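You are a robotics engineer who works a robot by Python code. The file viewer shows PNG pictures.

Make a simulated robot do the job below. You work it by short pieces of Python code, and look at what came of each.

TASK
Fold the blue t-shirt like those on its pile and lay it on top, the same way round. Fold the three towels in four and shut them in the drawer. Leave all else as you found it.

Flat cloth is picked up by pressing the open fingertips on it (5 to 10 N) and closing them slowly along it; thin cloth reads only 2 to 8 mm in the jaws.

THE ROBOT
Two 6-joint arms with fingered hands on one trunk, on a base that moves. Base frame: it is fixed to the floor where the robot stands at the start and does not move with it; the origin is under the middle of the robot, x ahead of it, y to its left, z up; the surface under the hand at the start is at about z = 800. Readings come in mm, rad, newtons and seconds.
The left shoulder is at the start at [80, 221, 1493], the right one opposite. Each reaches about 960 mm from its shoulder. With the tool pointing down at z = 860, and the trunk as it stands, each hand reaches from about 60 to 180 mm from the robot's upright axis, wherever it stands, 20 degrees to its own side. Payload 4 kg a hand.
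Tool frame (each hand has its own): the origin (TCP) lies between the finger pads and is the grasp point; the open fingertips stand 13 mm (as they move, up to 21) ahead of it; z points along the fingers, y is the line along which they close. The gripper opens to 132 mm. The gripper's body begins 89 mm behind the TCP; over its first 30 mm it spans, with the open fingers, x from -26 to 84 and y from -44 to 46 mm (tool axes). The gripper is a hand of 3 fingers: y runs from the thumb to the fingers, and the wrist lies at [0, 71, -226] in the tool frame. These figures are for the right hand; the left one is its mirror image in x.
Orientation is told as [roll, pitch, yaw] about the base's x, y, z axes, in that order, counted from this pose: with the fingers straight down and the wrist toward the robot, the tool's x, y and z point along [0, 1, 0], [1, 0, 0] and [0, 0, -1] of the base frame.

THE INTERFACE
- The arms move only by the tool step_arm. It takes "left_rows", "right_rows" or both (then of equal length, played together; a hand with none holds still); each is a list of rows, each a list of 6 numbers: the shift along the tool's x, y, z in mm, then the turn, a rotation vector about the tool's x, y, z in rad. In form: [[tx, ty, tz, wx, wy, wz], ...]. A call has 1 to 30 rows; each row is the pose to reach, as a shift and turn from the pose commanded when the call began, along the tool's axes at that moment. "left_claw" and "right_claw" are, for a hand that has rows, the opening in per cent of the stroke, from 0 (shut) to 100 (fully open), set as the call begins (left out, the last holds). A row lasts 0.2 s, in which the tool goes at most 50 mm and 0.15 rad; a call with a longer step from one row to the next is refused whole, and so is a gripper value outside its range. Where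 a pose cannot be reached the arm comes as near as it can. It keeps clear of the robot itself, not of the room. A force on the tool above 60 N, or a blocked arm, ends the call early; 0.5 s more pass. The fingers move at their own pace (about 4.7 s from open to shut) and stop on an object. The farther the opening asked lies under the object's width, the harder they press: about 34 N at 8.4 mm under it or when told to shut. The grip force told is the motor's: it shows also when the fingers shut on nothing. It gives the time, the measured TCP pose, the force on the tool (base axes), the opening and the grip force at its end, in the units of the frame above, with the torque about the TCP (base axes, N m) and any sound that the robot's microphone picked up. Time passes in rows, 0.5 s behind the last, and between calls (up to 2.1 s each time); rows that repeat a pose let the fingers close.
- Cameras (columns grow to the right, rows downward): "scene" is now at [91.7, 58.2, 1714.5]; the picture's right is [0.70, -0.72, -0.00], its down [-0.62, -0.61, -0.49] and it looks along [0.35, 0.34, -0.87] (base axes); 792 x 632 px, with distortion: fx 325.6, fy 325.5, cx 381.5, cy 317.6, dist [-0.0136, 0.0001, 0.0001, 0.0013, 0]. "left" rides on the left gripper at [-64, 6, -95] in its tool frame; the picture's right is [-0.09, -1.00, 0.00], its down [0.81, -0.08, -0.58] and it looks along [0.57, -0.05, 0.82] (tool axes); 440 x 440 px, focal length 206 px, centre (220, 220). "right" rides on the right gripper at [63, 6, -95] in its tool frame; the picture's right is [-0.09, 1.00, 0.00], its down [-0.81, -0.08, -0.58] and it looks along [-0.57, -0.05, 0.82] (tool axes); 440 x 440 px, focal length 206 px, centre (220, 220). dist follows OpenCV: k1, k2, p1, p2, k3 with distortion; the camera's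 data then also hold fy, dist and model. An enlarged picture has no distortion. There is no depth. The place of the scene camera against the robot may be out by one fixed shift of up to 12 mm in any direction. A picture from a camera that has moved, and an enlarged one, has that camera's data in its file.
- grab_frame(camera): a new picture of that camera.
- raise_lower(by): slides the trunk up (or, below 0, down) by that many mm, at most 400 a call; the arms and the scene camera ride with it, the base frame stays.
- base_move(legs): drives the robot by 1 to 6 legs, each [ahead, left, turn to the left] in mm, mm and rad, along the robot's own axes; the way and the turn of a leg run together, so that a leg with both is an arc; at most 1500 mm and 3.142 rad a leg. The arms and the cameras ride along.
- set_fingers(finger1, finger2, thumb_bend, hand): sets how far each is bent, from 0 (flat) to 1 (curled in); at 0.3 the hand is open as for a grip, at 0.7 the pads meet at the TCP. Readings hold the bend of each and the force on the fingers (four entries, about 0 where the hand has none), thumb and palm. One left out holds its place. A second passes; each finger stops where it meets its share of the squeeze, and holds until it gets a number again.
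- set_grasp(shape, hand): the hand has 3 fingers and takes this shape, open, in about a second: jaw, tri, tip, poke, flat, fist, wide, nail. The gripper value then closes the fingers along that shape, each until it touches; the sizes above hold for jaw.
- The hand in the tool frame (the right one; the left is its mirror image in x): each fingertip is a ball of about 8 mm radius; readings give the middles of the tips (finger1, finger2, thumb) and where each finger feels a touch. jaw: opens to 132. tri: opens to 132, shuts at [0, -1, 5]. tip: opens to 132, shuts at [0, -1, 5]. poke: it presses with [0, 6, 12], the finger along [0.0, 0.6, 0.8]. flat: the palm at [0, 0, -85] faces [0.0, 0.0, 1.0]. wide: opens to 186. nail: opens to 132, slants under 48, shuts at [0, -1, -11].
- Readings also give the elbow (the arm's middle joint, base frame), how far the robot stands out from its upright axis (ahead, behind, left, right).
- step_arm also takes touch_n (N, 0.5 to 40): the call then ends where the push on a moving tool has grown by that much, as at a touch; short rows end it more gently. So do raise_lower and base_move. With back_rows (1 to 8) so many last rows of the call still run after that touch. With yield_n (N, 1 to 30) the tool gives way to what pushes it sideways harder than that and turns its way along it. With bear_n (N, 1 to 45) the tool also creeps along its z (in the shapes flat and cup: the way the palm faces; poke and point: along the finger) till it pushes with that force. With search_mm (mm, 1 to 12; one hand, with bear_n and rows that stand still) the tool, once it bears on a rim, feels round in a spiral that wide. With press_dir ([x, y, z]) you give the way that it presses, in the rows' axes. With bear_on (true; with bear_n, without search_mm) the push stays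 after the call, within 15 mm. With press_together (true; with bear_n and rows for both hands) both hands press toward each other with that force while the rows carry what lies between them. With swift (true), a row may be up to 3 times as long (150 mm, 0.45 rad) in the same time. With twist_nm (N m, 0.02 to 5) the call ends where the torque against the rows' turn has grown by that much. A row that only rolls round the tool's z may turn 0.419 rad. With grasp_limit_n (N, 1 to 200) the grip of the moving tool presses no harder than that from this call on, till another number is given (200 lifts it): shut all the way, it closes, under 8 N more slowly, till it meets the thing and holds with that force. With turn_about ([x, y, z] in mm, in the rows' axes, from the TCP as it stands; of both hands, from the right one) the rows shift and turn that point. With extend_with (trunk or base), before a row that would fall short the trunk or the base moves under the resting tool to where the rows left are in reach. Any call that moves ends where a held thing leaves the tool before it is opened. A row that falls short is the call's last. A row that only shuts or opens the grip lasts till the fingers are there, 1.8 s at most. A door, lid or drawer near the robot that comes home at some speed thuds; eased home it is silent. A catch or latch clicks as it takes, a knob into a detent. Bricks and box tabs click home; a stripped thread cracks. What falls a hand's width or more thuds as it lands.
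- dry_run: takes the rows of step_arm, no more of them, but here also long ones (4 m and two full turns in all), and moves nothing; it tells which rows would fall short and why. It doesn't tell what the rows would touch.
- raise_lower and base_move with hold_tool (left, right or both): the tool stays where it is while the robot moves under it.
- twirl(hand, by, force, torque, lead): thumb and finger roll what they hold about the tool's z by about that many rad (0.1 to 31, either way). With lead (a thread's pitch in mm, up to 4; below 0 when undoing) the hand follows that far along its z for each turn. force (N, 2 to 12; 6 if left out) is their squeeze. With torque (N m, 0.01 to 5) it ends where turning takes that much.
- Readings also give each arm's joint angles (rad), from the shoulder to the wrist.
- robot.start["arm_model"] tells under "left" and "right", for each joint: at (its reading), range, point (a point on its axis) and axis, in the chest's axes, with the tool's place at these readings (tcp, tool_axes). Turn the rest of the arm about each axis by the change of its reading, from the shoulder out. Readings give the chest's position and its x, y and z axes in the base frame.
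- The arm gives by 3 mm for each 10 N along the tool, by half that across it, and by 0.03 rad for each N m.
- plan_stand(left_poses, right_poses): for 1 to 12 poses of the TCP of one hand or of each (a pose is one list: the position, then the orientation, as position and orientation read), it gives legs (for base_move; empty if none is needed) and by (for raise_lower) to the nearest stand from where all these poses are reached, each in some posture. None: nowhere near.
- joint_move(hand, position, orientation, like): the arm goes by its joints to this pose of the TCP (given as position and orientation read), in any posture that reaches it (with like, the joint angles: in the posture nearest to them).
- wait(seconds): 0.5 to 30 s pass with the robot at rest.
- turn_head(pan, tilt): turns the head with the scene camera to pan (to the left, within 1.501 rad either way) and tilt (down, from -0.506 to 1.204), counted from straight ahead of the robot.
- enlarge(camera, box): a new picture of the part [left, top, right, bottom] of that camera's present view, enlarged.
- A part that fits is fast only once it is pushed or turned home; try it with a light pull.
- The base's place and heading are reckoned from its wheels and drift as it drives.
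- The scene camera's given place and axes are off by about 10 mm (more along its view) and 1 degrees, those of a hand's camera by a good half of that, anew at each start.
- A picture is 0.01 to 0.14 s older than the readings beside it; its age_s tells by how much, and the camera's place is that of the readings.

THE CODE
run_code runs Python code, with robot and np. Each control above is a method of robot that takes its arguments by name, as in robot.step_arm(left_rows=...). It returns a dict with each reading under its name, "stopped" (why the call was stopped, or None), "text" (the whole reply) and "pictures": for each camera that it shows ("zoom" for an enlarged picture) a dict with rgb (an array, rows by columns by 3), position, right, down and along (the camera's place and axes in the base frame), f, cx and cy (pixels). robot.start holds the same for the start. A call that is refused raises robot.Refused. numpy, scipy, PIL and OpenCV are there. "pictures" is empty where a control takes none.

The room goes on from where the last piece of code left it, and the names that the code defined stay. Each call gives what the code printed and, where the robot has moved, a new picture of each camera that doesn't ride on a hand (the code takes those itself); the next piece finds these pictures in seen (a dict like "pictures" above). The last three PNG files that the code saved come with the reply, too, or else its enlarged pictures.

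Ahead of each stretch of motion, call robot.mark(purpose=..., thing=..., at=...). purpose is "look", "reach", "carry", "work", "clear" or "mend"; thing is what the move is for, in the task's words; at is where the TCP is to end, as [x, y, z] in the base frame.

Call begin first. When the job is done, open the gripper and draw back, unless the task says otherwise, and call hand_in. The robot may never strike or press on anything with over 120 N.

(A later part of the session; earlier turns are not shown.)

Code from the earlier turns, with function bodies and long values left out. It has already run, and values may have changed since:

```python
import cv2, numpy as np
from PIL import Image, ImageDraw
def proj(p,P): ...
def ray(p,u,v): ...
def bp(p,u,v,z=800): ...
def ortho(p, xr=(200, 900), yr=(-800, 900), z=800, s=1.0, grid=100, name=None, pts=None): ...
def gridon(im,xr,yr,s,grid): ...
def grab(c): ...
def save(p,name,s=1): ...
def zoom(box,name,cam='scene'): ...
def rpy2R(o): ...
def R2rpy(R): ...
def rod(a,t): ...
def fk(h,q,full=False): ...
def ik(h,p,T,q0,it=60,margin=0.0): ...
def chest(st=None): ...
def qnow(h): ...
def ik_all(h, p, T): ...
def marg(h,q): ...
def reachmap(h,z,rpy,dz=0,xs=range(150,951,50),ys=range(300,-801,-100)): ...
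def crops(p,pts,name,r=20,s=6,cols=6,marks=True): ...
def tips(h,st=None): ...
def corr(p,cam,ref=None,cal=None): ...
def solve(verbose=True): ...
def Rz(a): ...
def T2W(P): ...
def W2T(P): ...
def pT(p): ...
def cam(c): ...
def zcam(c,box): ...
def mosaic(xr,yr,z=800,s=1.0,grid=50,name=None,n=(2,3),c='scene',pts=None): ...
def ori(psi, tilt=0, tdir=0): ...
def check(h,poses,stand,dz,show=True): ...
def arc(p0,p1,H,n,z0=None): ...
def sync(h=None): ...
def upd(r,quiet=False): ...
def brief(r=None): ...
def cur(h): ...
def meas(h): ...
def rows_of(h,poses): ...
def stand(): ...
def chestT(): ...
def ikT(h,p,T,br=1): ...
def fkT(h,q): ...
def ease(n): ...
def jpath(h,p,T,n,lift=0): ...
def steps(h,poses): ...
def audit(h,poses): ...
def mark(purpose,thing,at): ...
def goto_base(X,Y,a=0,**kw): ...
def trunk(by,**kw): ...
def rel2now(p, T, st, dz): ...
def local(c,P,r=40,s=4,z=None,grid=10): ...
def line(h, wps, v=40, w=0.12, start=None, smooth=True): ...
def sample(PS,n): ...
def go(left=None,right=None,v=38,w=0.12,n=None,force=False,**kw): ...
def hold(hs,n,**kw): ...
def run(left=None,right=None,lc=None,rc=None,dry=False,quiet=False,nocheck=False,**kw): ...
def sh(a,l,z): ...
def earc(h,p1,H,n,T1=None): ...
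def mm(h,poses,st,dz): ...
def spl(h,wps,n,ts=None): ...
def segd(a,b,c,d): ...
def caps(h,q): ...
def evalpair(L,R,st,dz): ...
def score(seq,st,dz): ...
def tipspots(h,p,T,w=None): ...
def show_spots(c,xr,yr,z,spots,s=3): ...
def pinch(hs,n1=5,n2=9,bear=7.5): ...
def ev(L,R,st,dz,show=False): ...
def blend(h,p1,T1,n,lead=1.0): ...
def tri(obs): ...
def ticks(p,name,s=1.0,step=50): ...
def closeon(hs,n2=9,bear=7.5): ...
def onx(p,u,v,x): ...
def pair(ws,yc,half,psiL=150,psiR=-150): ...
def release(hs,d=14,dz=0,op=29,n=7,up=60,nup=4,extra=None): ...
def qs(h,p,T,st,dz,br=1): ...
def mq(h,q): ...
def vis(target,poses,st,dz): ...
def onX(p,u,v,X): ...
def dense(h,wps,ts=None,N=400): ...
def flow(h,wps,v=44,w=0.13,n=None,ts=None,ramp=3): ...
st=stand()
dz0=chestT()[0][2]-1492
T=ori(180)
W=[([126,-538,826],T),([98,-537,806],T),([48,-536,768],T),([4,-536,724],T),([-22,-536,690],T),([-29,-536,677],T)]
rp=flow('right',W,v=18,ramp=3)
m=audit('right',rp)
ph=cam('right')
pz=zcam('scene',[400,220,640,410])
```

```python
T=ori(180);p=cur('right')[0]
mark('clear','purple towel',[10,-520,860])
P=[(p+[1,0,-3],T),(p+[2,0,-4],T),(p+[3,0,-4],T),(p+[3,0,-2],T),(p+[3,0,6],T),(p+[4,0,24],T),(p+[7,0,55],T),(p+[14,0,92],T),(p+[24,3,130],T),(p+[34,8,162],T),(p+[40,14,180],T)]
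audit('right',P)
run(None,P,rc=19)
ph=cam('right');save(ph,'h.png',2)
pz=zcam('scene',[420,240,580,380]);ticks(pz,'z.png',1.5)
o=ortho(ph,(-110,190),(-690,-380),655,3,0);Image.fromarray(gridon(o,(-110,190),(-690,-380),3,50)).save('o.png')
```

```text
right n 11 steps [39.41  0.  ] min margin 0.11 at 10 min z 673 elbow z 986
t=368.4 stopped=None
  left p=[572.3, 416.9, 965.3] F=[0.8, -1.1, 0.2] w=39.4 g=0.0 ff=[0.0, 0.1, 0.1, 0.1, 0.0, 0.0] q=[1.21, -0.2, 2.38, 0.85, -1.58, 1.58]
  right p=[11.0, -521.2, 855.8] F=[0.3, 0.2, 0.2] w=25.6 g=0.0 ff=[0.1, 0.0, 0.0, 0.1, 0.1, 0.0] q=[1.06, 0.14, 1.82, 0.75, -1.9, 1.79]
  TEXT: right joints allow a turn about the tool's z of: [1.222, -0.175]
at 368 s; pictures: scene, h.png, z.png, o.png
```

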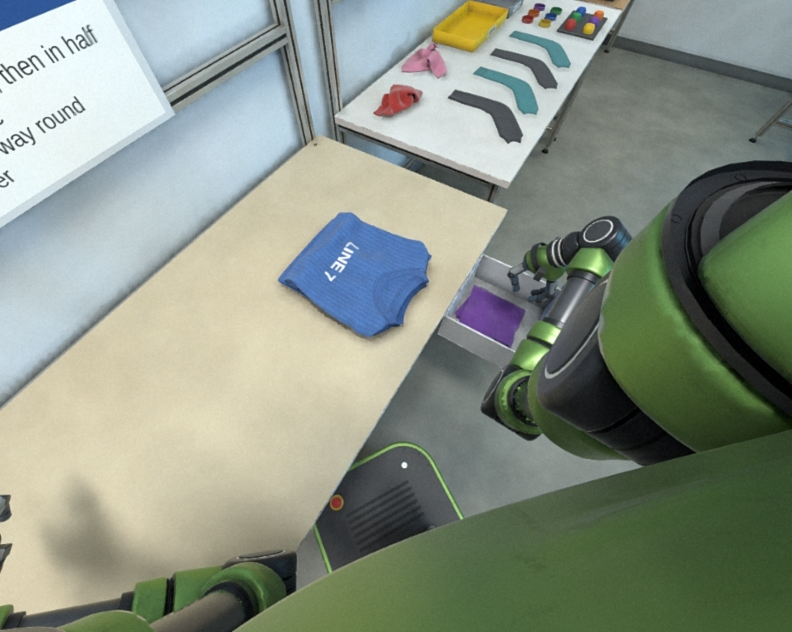

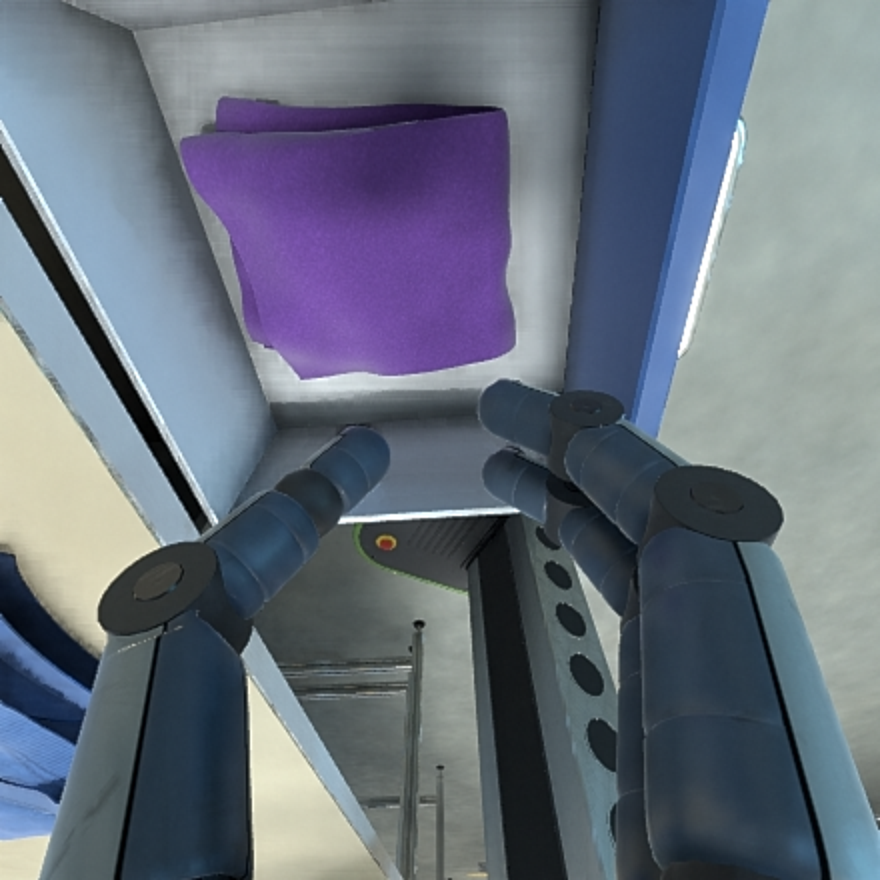

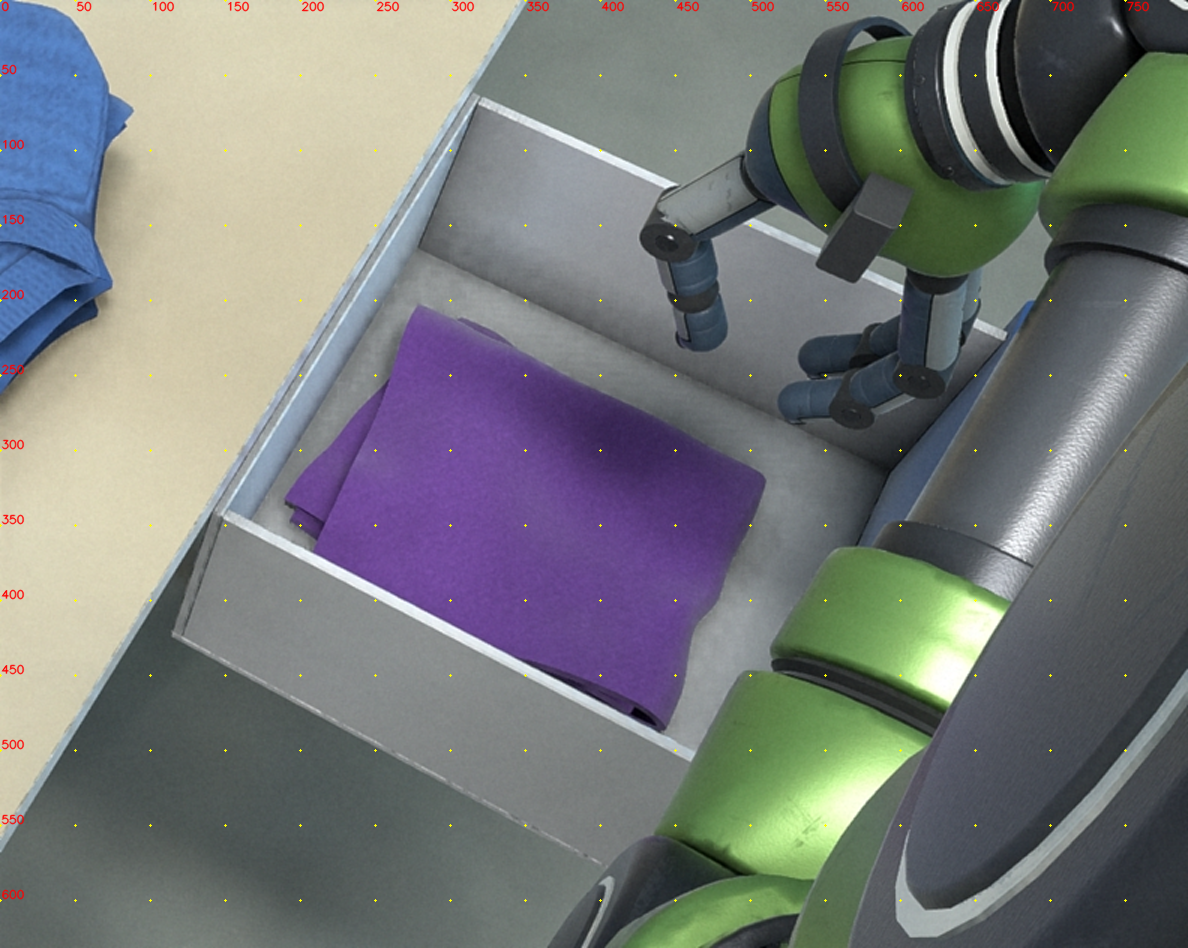

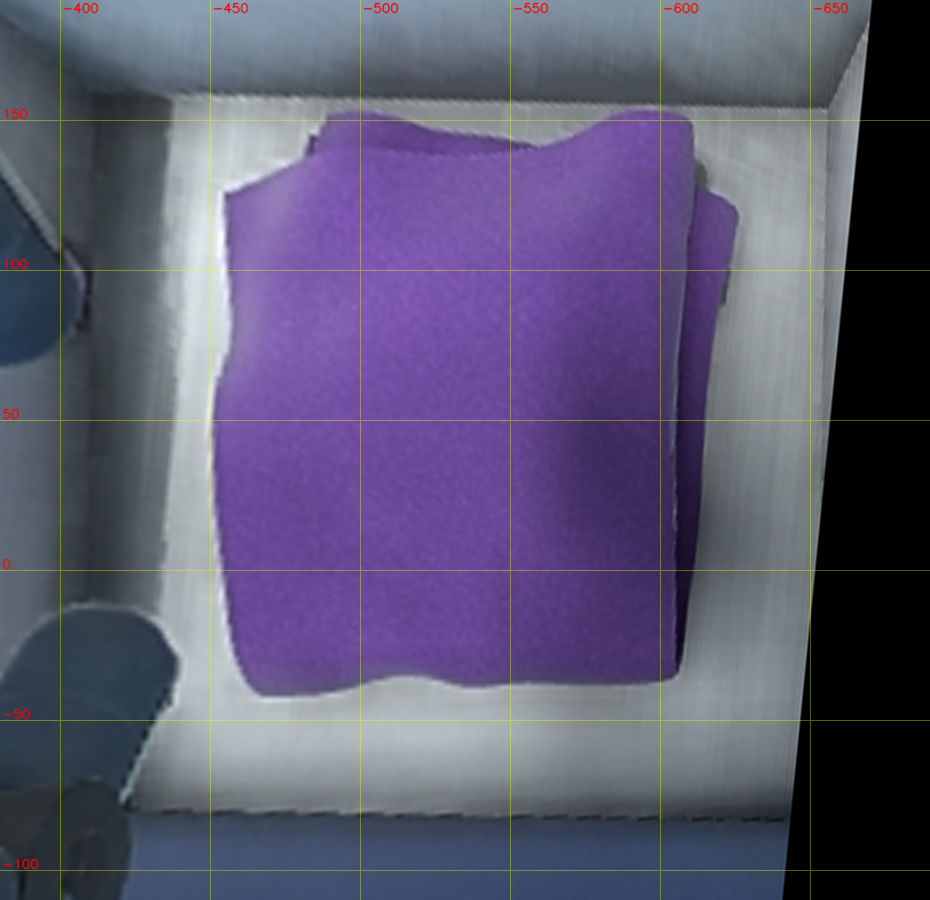

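```python
mark('reach','green towel',[305,-50,950])
trunk(95)
goto_base(-40,500,0)
upd(robot.turn_head(pan=0.3,tilt=1.1),True)
print(stand(),meas('left')[0],meas('right')[0],chestT()[0])
mosaic((280,900),(500,920),s=2,z=815,name='m.png',n=(3,2));
```

```text
t=370.0 stopped=None
  left p=[571.6, 416.3, 1059.0] F=[1.1, -0.9, -0.8] w=39.4 g=0.1 ff=[0.0, 0.0, 0.0, 0.0, 0.0, 0.1] q=[1.2, -0.2, 2.38, 0.85, -1.58, 1.58]
  right p=[11.3, -521.4, 949.9] F=[0.3, 0.0, 0.5] w=25.6 g=0.0 ff=[0.0, 0.1, 0.1, 0.0, 0.0, 0.0] q=[1.06, 0.14, 1.82, 0.75, -1.9, 1.79]
t=372.9 stopped=None
  left p=[254.4, 1035.4, 1059.9] F=[1.3, -0.1, -0.1] w=39.4 g=0.0 ff=[0.0, 0.0, 0.1, 0.1, 0.0, 0.0] q=[1.21, -0.2, 2.38, 0.85, -1.58, 1.58]
  right p=[308.5, -56.7, 951.4] F=[-0.2, 0.4, 0.5] w=25.6 g=0.1 ff=[0.0, 0.0, 0.1, 0.0, 0.1, 0.1] q=[1.06, 0.14, 1.82, 0.75, -1.9, 1.79]
  stand [-45.91 487.2    0.02]
[-45.83 486.99   0.02] [ 255.13 1034.09 1060.3 ] [309.08 -58.02 950.7 ] [ -46.98  486.62 1446.7 ]
at 374 s; pictures: scene, m.png
```

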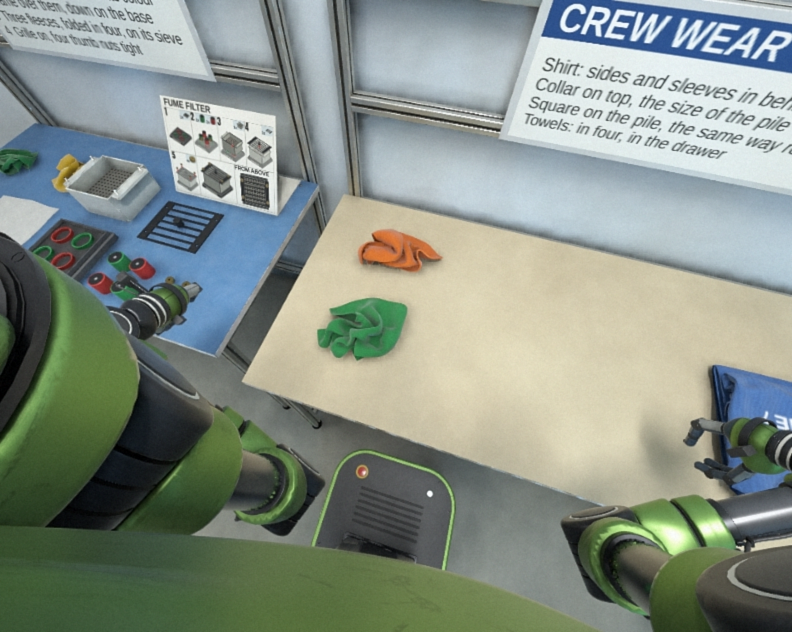

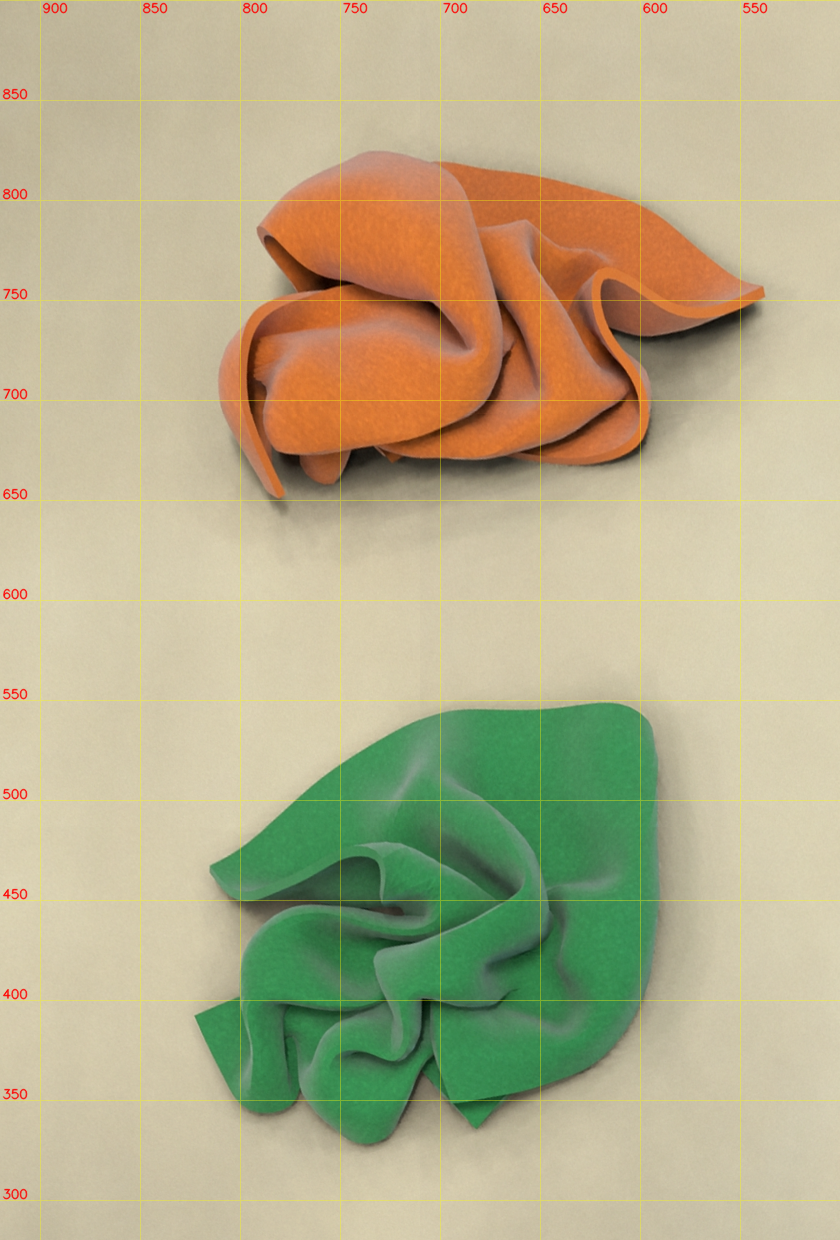

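```python
pg=zcam('scene',[308,285,418,373]);ticks(pg,'z.png',1.8)
mosaic((310,570),(570,840),s=4.5,z=815,name='m.png',n=(2,2));
p=cam('scene');print(bp(p,317,425,0),bp(p,243,381,802),bp(p,600,503,802),bp(p,344,195,802))
```

```text
[236.72 921.13   0.  ] [192.06 958.09 802.  ] [184.87  43.31 802.  ] [946.51 956.01 802.  ]
at 374 s; pictures: z.png, m.png
```

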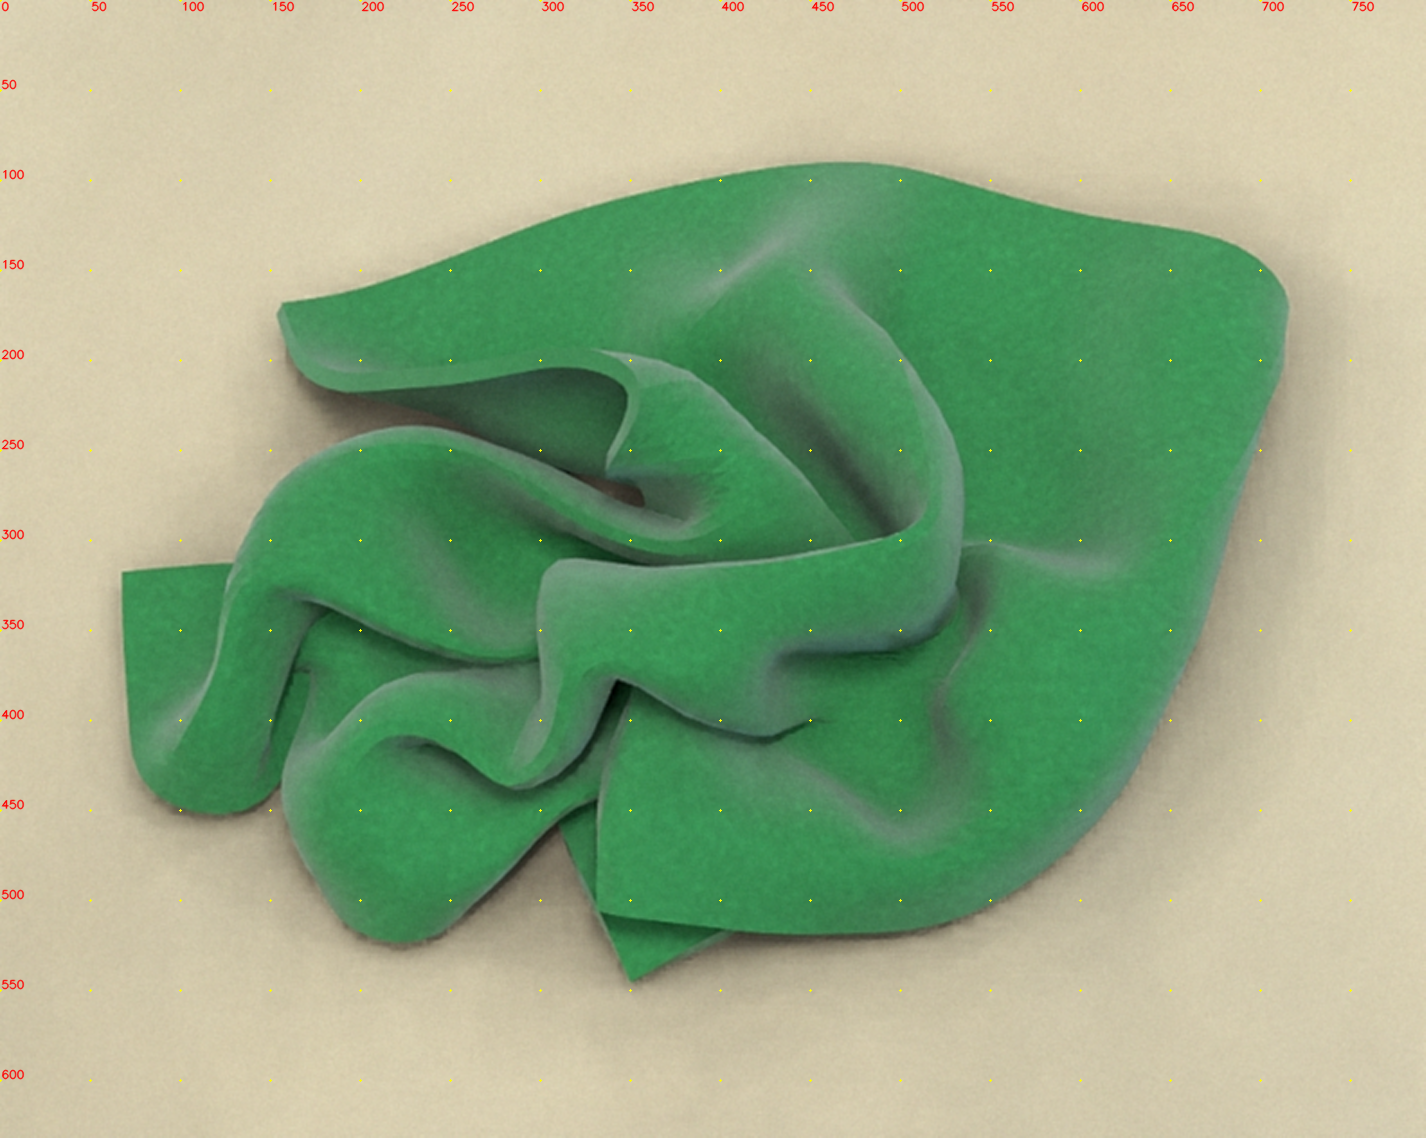

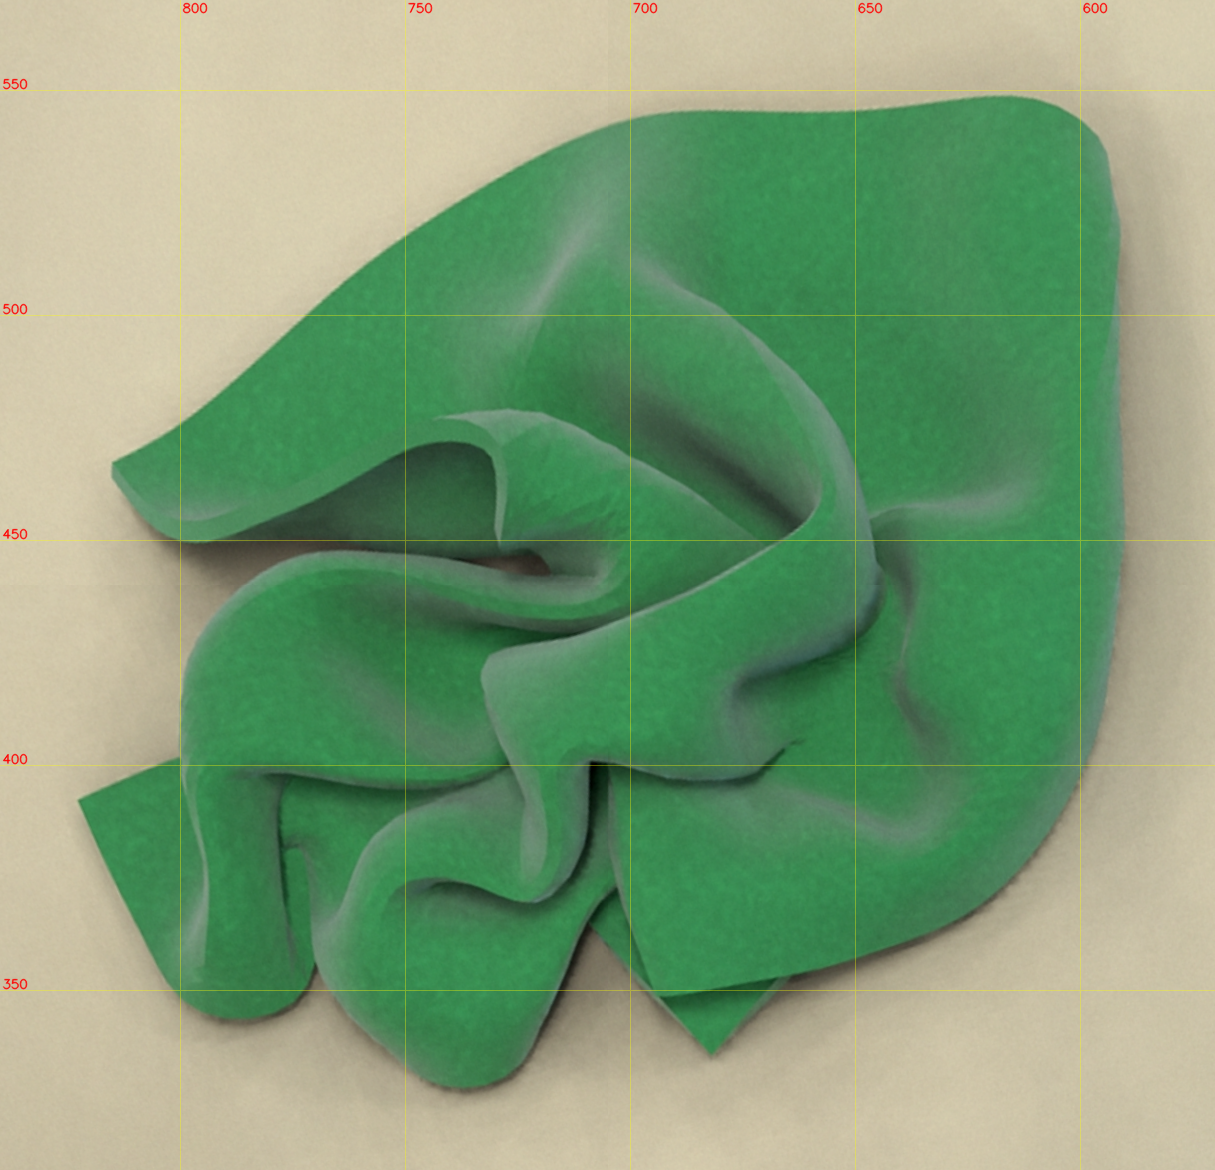

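```python
T=ori(105)
lp=flow('left',[([350,860,960],ori(112,10,40)),([389,787,885],T)],v=36);m=audit('left',lp)
mark('reach','green towel',[389,787,885])
run(lp,None,lc=22)
a=show_spots('left',(320,480),(710,870),806,tipspots('left',[389,787,820],T),s=5);Image.fromarray(a).save('o.png')
ph=cam('left');save(ph,'h.png',2)
```

```text
left n 13 steps [34.28  0.12] min margin 0.08 at 7 min z 885 elbow z 1071
t=377.5 stopped=None
  left p=[389.4, 785.6, 885.2] F=[0.1, 0.0, 0.7] w=28.8 g=0.0 ff=[0.1, 0.1, 0.1, 0.1, 0.1, 0.0] q=[0.38, -0.02, 1.82, 0.72, -1.83, 1.61]
  right p=[309.0, -58.1, 950.7] F=[0.0, 0.4, 0.6] w=25.6 g=0.1 ff=[0.0, 0.0, 0.0, 0.0, 0.0, 0.0] q=[1.06, 0.14, 1.82, 0.75, -1.9, 1.79]
  TEXT: left joints allow a turn about the tool's z of: [0.175, -1.396]
at 377 s; pictures: scene, o.png, h.png
```

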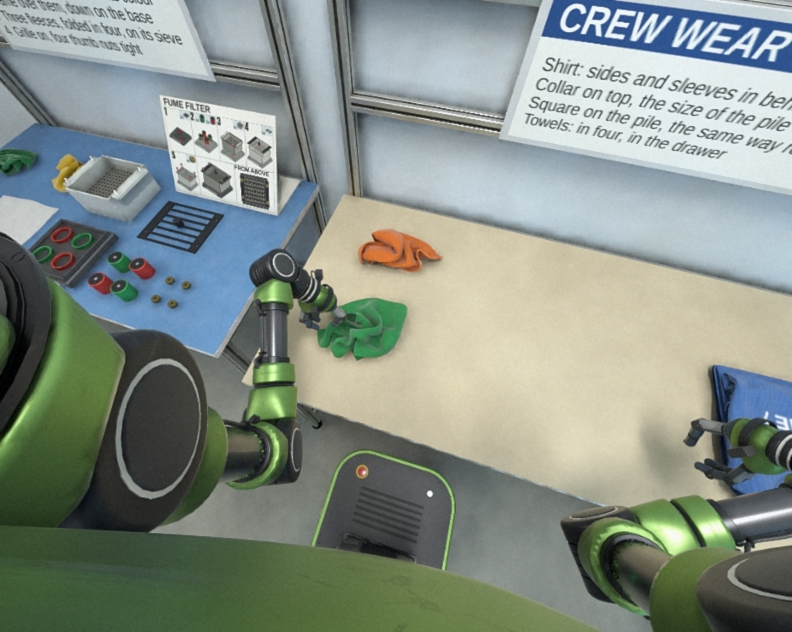

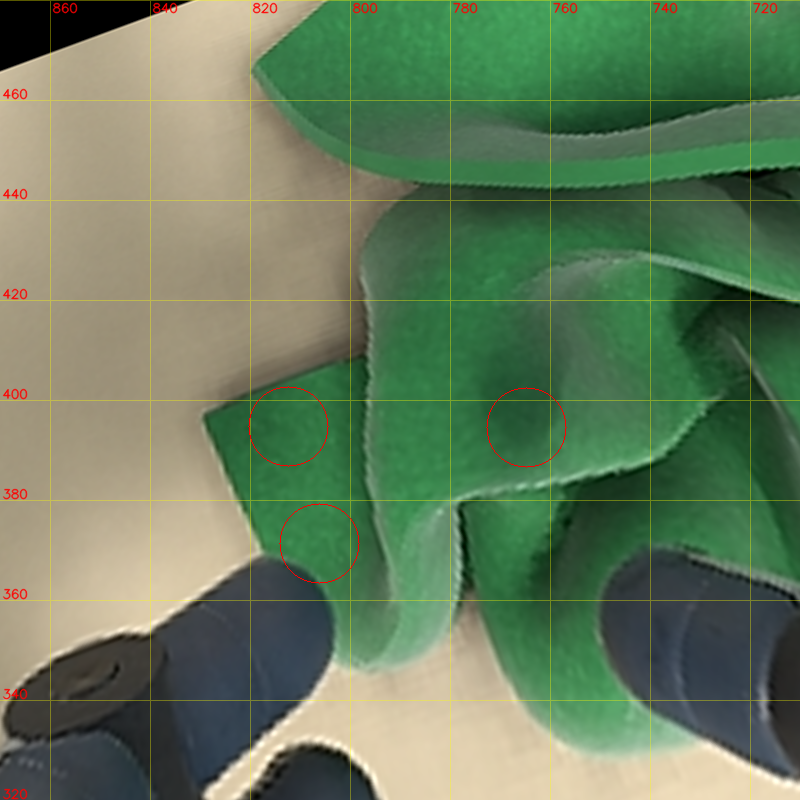

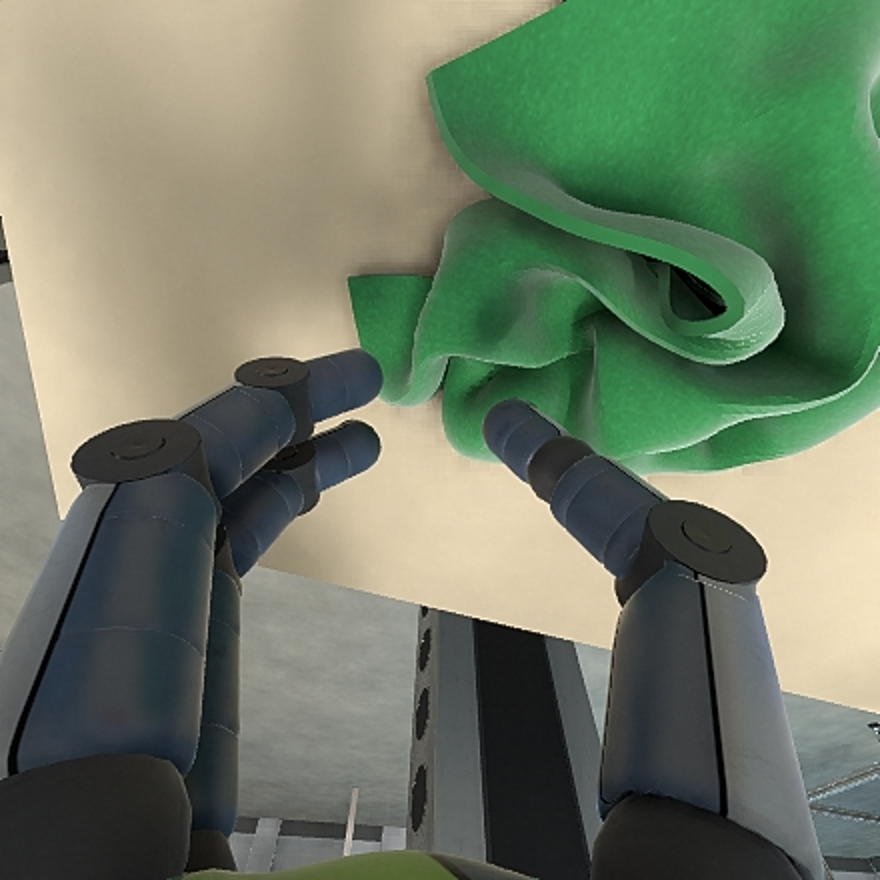

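```python
pz=zcam('left',[180,0,440,260]);ticks(pz,'h.png',2.4)
print('P4',tri([(pg,(156,169)),(ph,(214,38))]))
print('P1',tri([(pg,(68,318)),(ph,(174,138))]))
print('arch',tri([(pg,(320,203)),(ph,(330,122))]),tri([(pg,(320,203)),(ph,(355,137))]))
pg2=zcam('scene',[325,290,385,338]);ticks(pg2,'z.png',1.5)
```

```text
P4 (array([466.6 , 817.18, 813.29]), [1.6, 1.6])
P1 (array([396.76, 828.4 , 802.86]), [1.2, 1.2])
arch (array([453.21, 737.18, 846.96]), [3.0, 3.0]) (array([448.45, 730.87, 863.75]), [0.8, 0.8])
at 377 s; pictures: h.png, z.png
```

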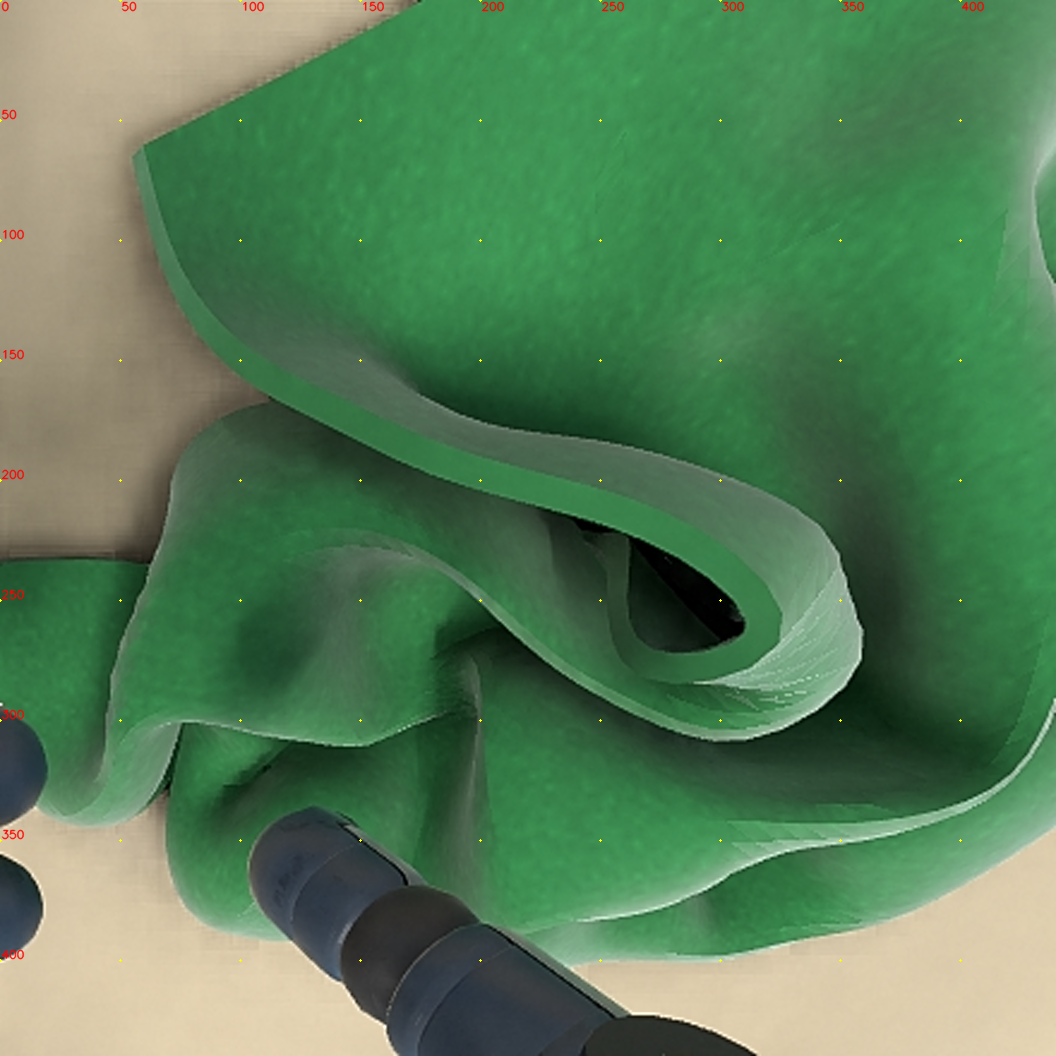

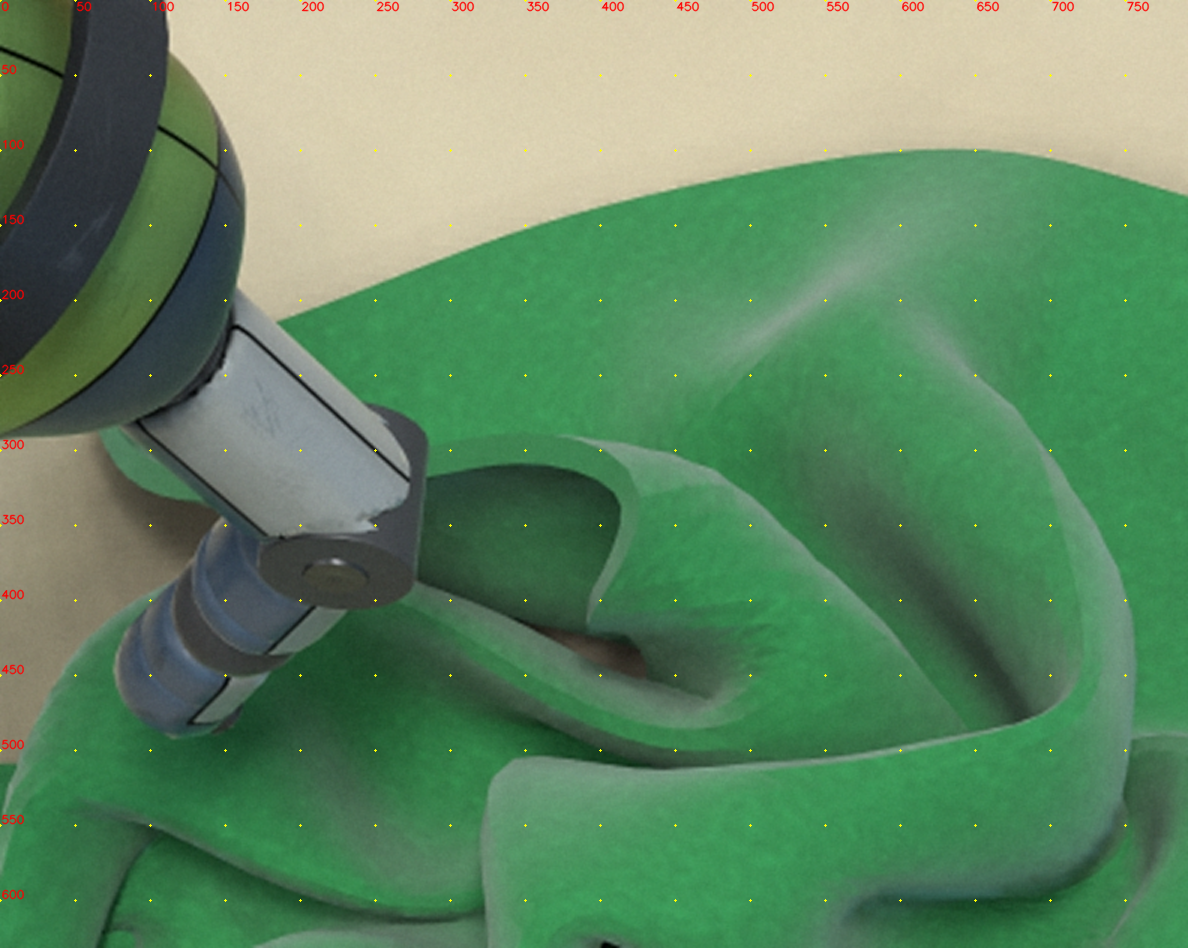

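```python
T=ori(135);g=np.array([460.5,795.5,822])
mark('reach','green towel',g-[0,0,6])
lp=flow('left',[([450,797,880],ori(132)),(g+[0,0,38],T)],v=22,ramp=2);audit('left',lp)
run(lp,None,lc=29)
sp=tipspots('left',g,T);print(sp)
a=show_spots('left',(390,550),(710,870),806,sp,s=5);Image.fromarray(a).save('o.png')
ph=cam('left');save(ph,'h.png',2)
```

```text
left n 7 steps [15.88  0.11] min margin 0.20 at 0 min z 860 elbow z 1072
t=379.2 stopped=None
  left p=[460.4, 794.6, 860.6] F=[0.5, -0.3, 0.5] w=37.4 g=0.1 ff=[0.0, 0.1, 0.1, 0.0, 0.1, 0.1] q=[0.32, 0.07, 1.65, 0.63, -1.41, 2.01]
  right p=[309.1, -58.0, 950.7] F=[0.2, 0.2, 0.7] w=25.6 g=0.0 ff=[0.0, 0.0, 0.0, 0.0, 0.0, 0.0] q=[1.06, 0.14, 1.82, 0.75, -1.9, 1.79]
  TEXT: left joints allow a turn about the tool's z of: [1.047, -0.873]
[[449.82 823.01 816.1 ]
 [433.28 807.17 817.2 ]
 [480.23 775.91 818.8 ]]
at 379 s; pictures: scene, o.png, h.png
```

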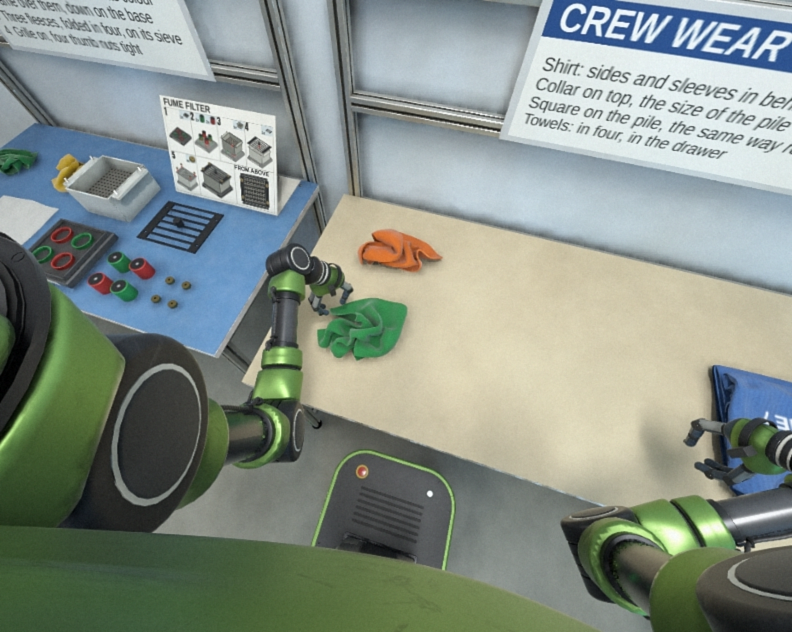

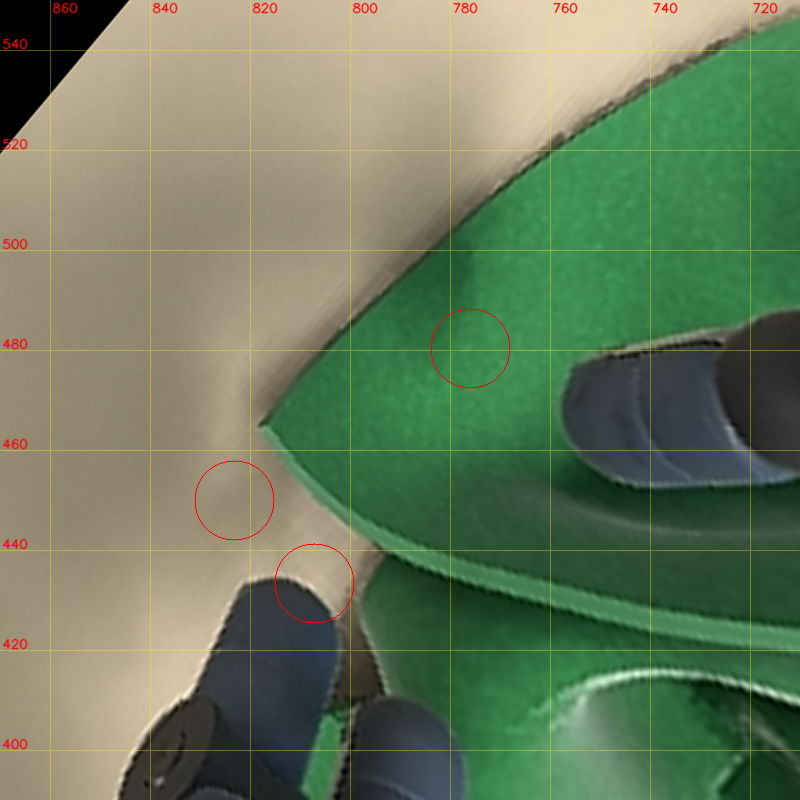

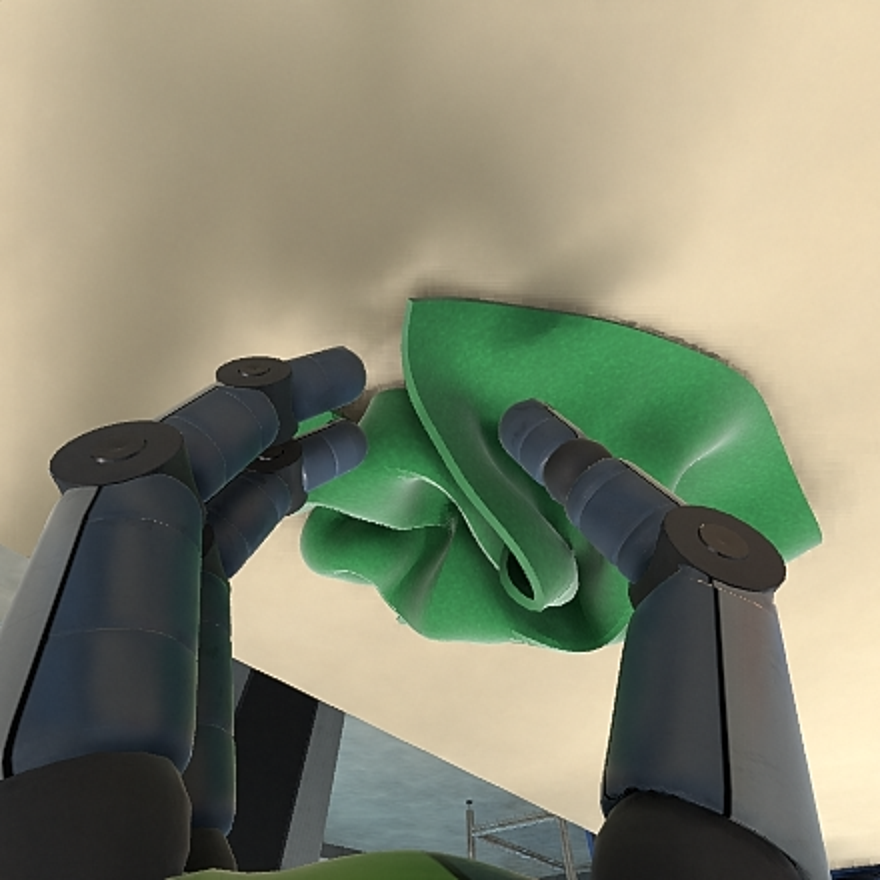

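```python
g=np.array([463,795,822.])
go([(g,T)],None,n=3,quiet=True)
pinch(['left'],n1=4,bear=5)
ph=cam('left');save(ph,'h.png',2)
```

```text
left n 3 steps [15.23  0.  ] min margin 0.63 at 0 min z 822 elbow z 1076
  down [([462.9, 793.9, 817.4], [0.8, -0.5, 1.5])]
t=385.1 stopped=None
  left p=[462.8, 793.7, 815.8] F=[0.4, -0.3, 4.9] w=1.0 g=33.9 ff=[0.0, 0.1, 0.0, 0.0, 0.0, 0.1] q=[0.32, 0.08, 1.51, 0.65, -1.3, 1.93]
  right p=[308.7, -58.4, 950.6] F=[-0.2, 0.1, 0.6] w=25.6 g=0.1 ff=[0.1, 0.0, 0.0, 0.0, 0.0, 0.0] q=[1.06, 0.14, 1.82, 0.75, -1.9, 1.79]
  TEXT: left joints allow a turn about the tool's z of: [1.222, -0.873]
  tips [[-12.1, 2.3, 4.1], [11.8, 2.3, 3.8], [-0.4, -10.9, 2.4]]
at 385 s; pictures: scene, h.png
```

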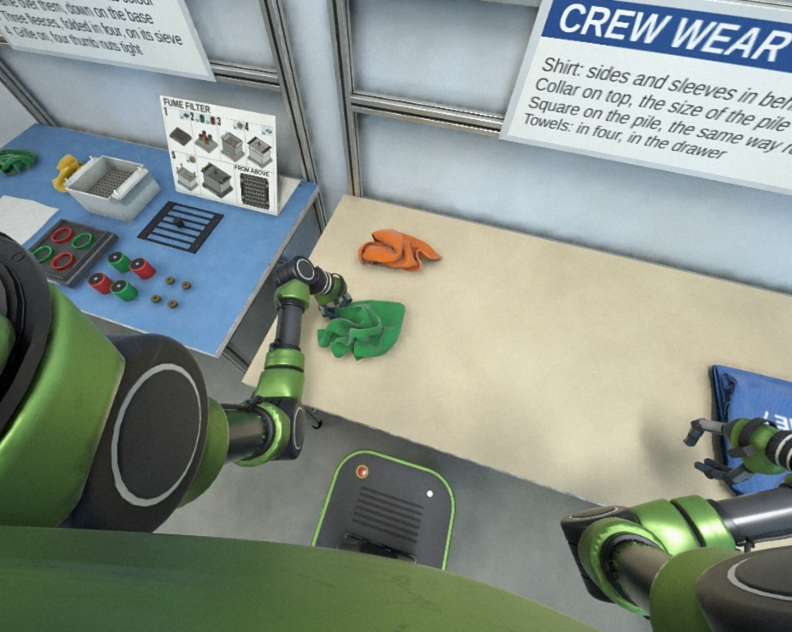

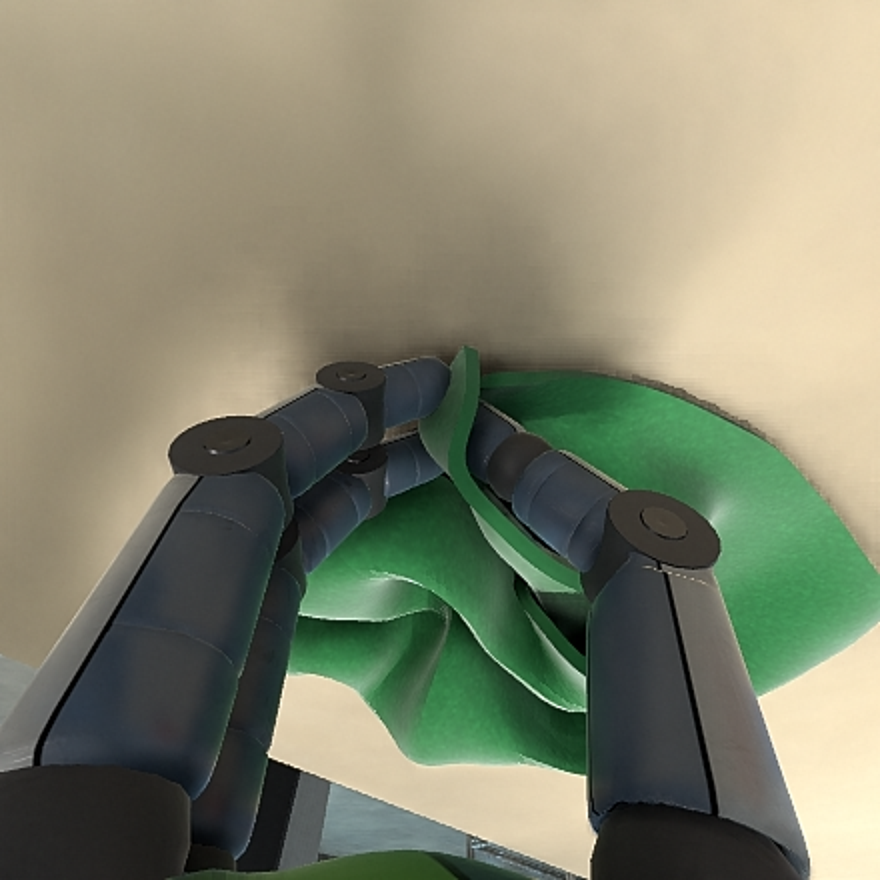

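```python
st=stand();dz=chestT()[0][2]-1492
for lean in(15,25,35):
    print(lean,np.round(qs('left',[520,640,1265],ori(125,lean,-10),st,dz+135),2))
W=[([470,780,900],ori(135)),([500,700,1040],ori(130,15,-10)),([520,640,1130],ori(125,28,-10))]
lp=flow('left',W,v=34);m=audit('left',lp)
if m>0.03:
    mark('work','green towel',[520,640,1265])
    run(lp,None,quiet=True)
    trunk(135)
    upd(robot.turn_head(pan=0.0,tilt=1.05),True)
    ph=cam('left');save(ph,'h.png',2)
    ps=cam('scene');uv=proj(ps,np.array([[520,640,1265.],[520,640,802]]));print(uv)
    c=uv.mean(0);ps=zcam('scene',[int(c[0]-110),int(c[1]-100),int(c[0]+110),int(c[1]+100)]);ticks(ps,'z.png',1.6)
```

```text
15 [-0.02  0.3   2.13  0.6  -1.69  2.42]
25 [-0.    0.18  2.22  0.63 -1.51  2.31]
35 [ 0.02  0.07  2.27  0.69 -1.32  2.18]
left n 14 steps [31.49  0.07] min margin 0.33 at 13 min z 822 elbow z 1077
t=391.3 stopped=None
  left p=[520.1, 641.0, 1263.6] F=[1.1, 0.3, -1.1] w=1.0 g=34.7 ff=[0.0, 0.0, 0.0, 0.0, 0.0, 0.1] q=[0.0, 0.14, 2.25, 0.64, -1.46, 2.28]
  right p=[308.5, -58.3, 1084.6] F=[0.0, 0.2, -0.2] w=25.6 g=0.1 ff=[0.0, 0.0, 0.0, 0.0, 0.0, 0.1] q=[1.07, 0.14, 1.82, 0.75, -1.9, 1.78]
[[315.   261.33]
 [340.84 354.1 ]]
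at 393 s; pictures: scene, h.png, z.png
```

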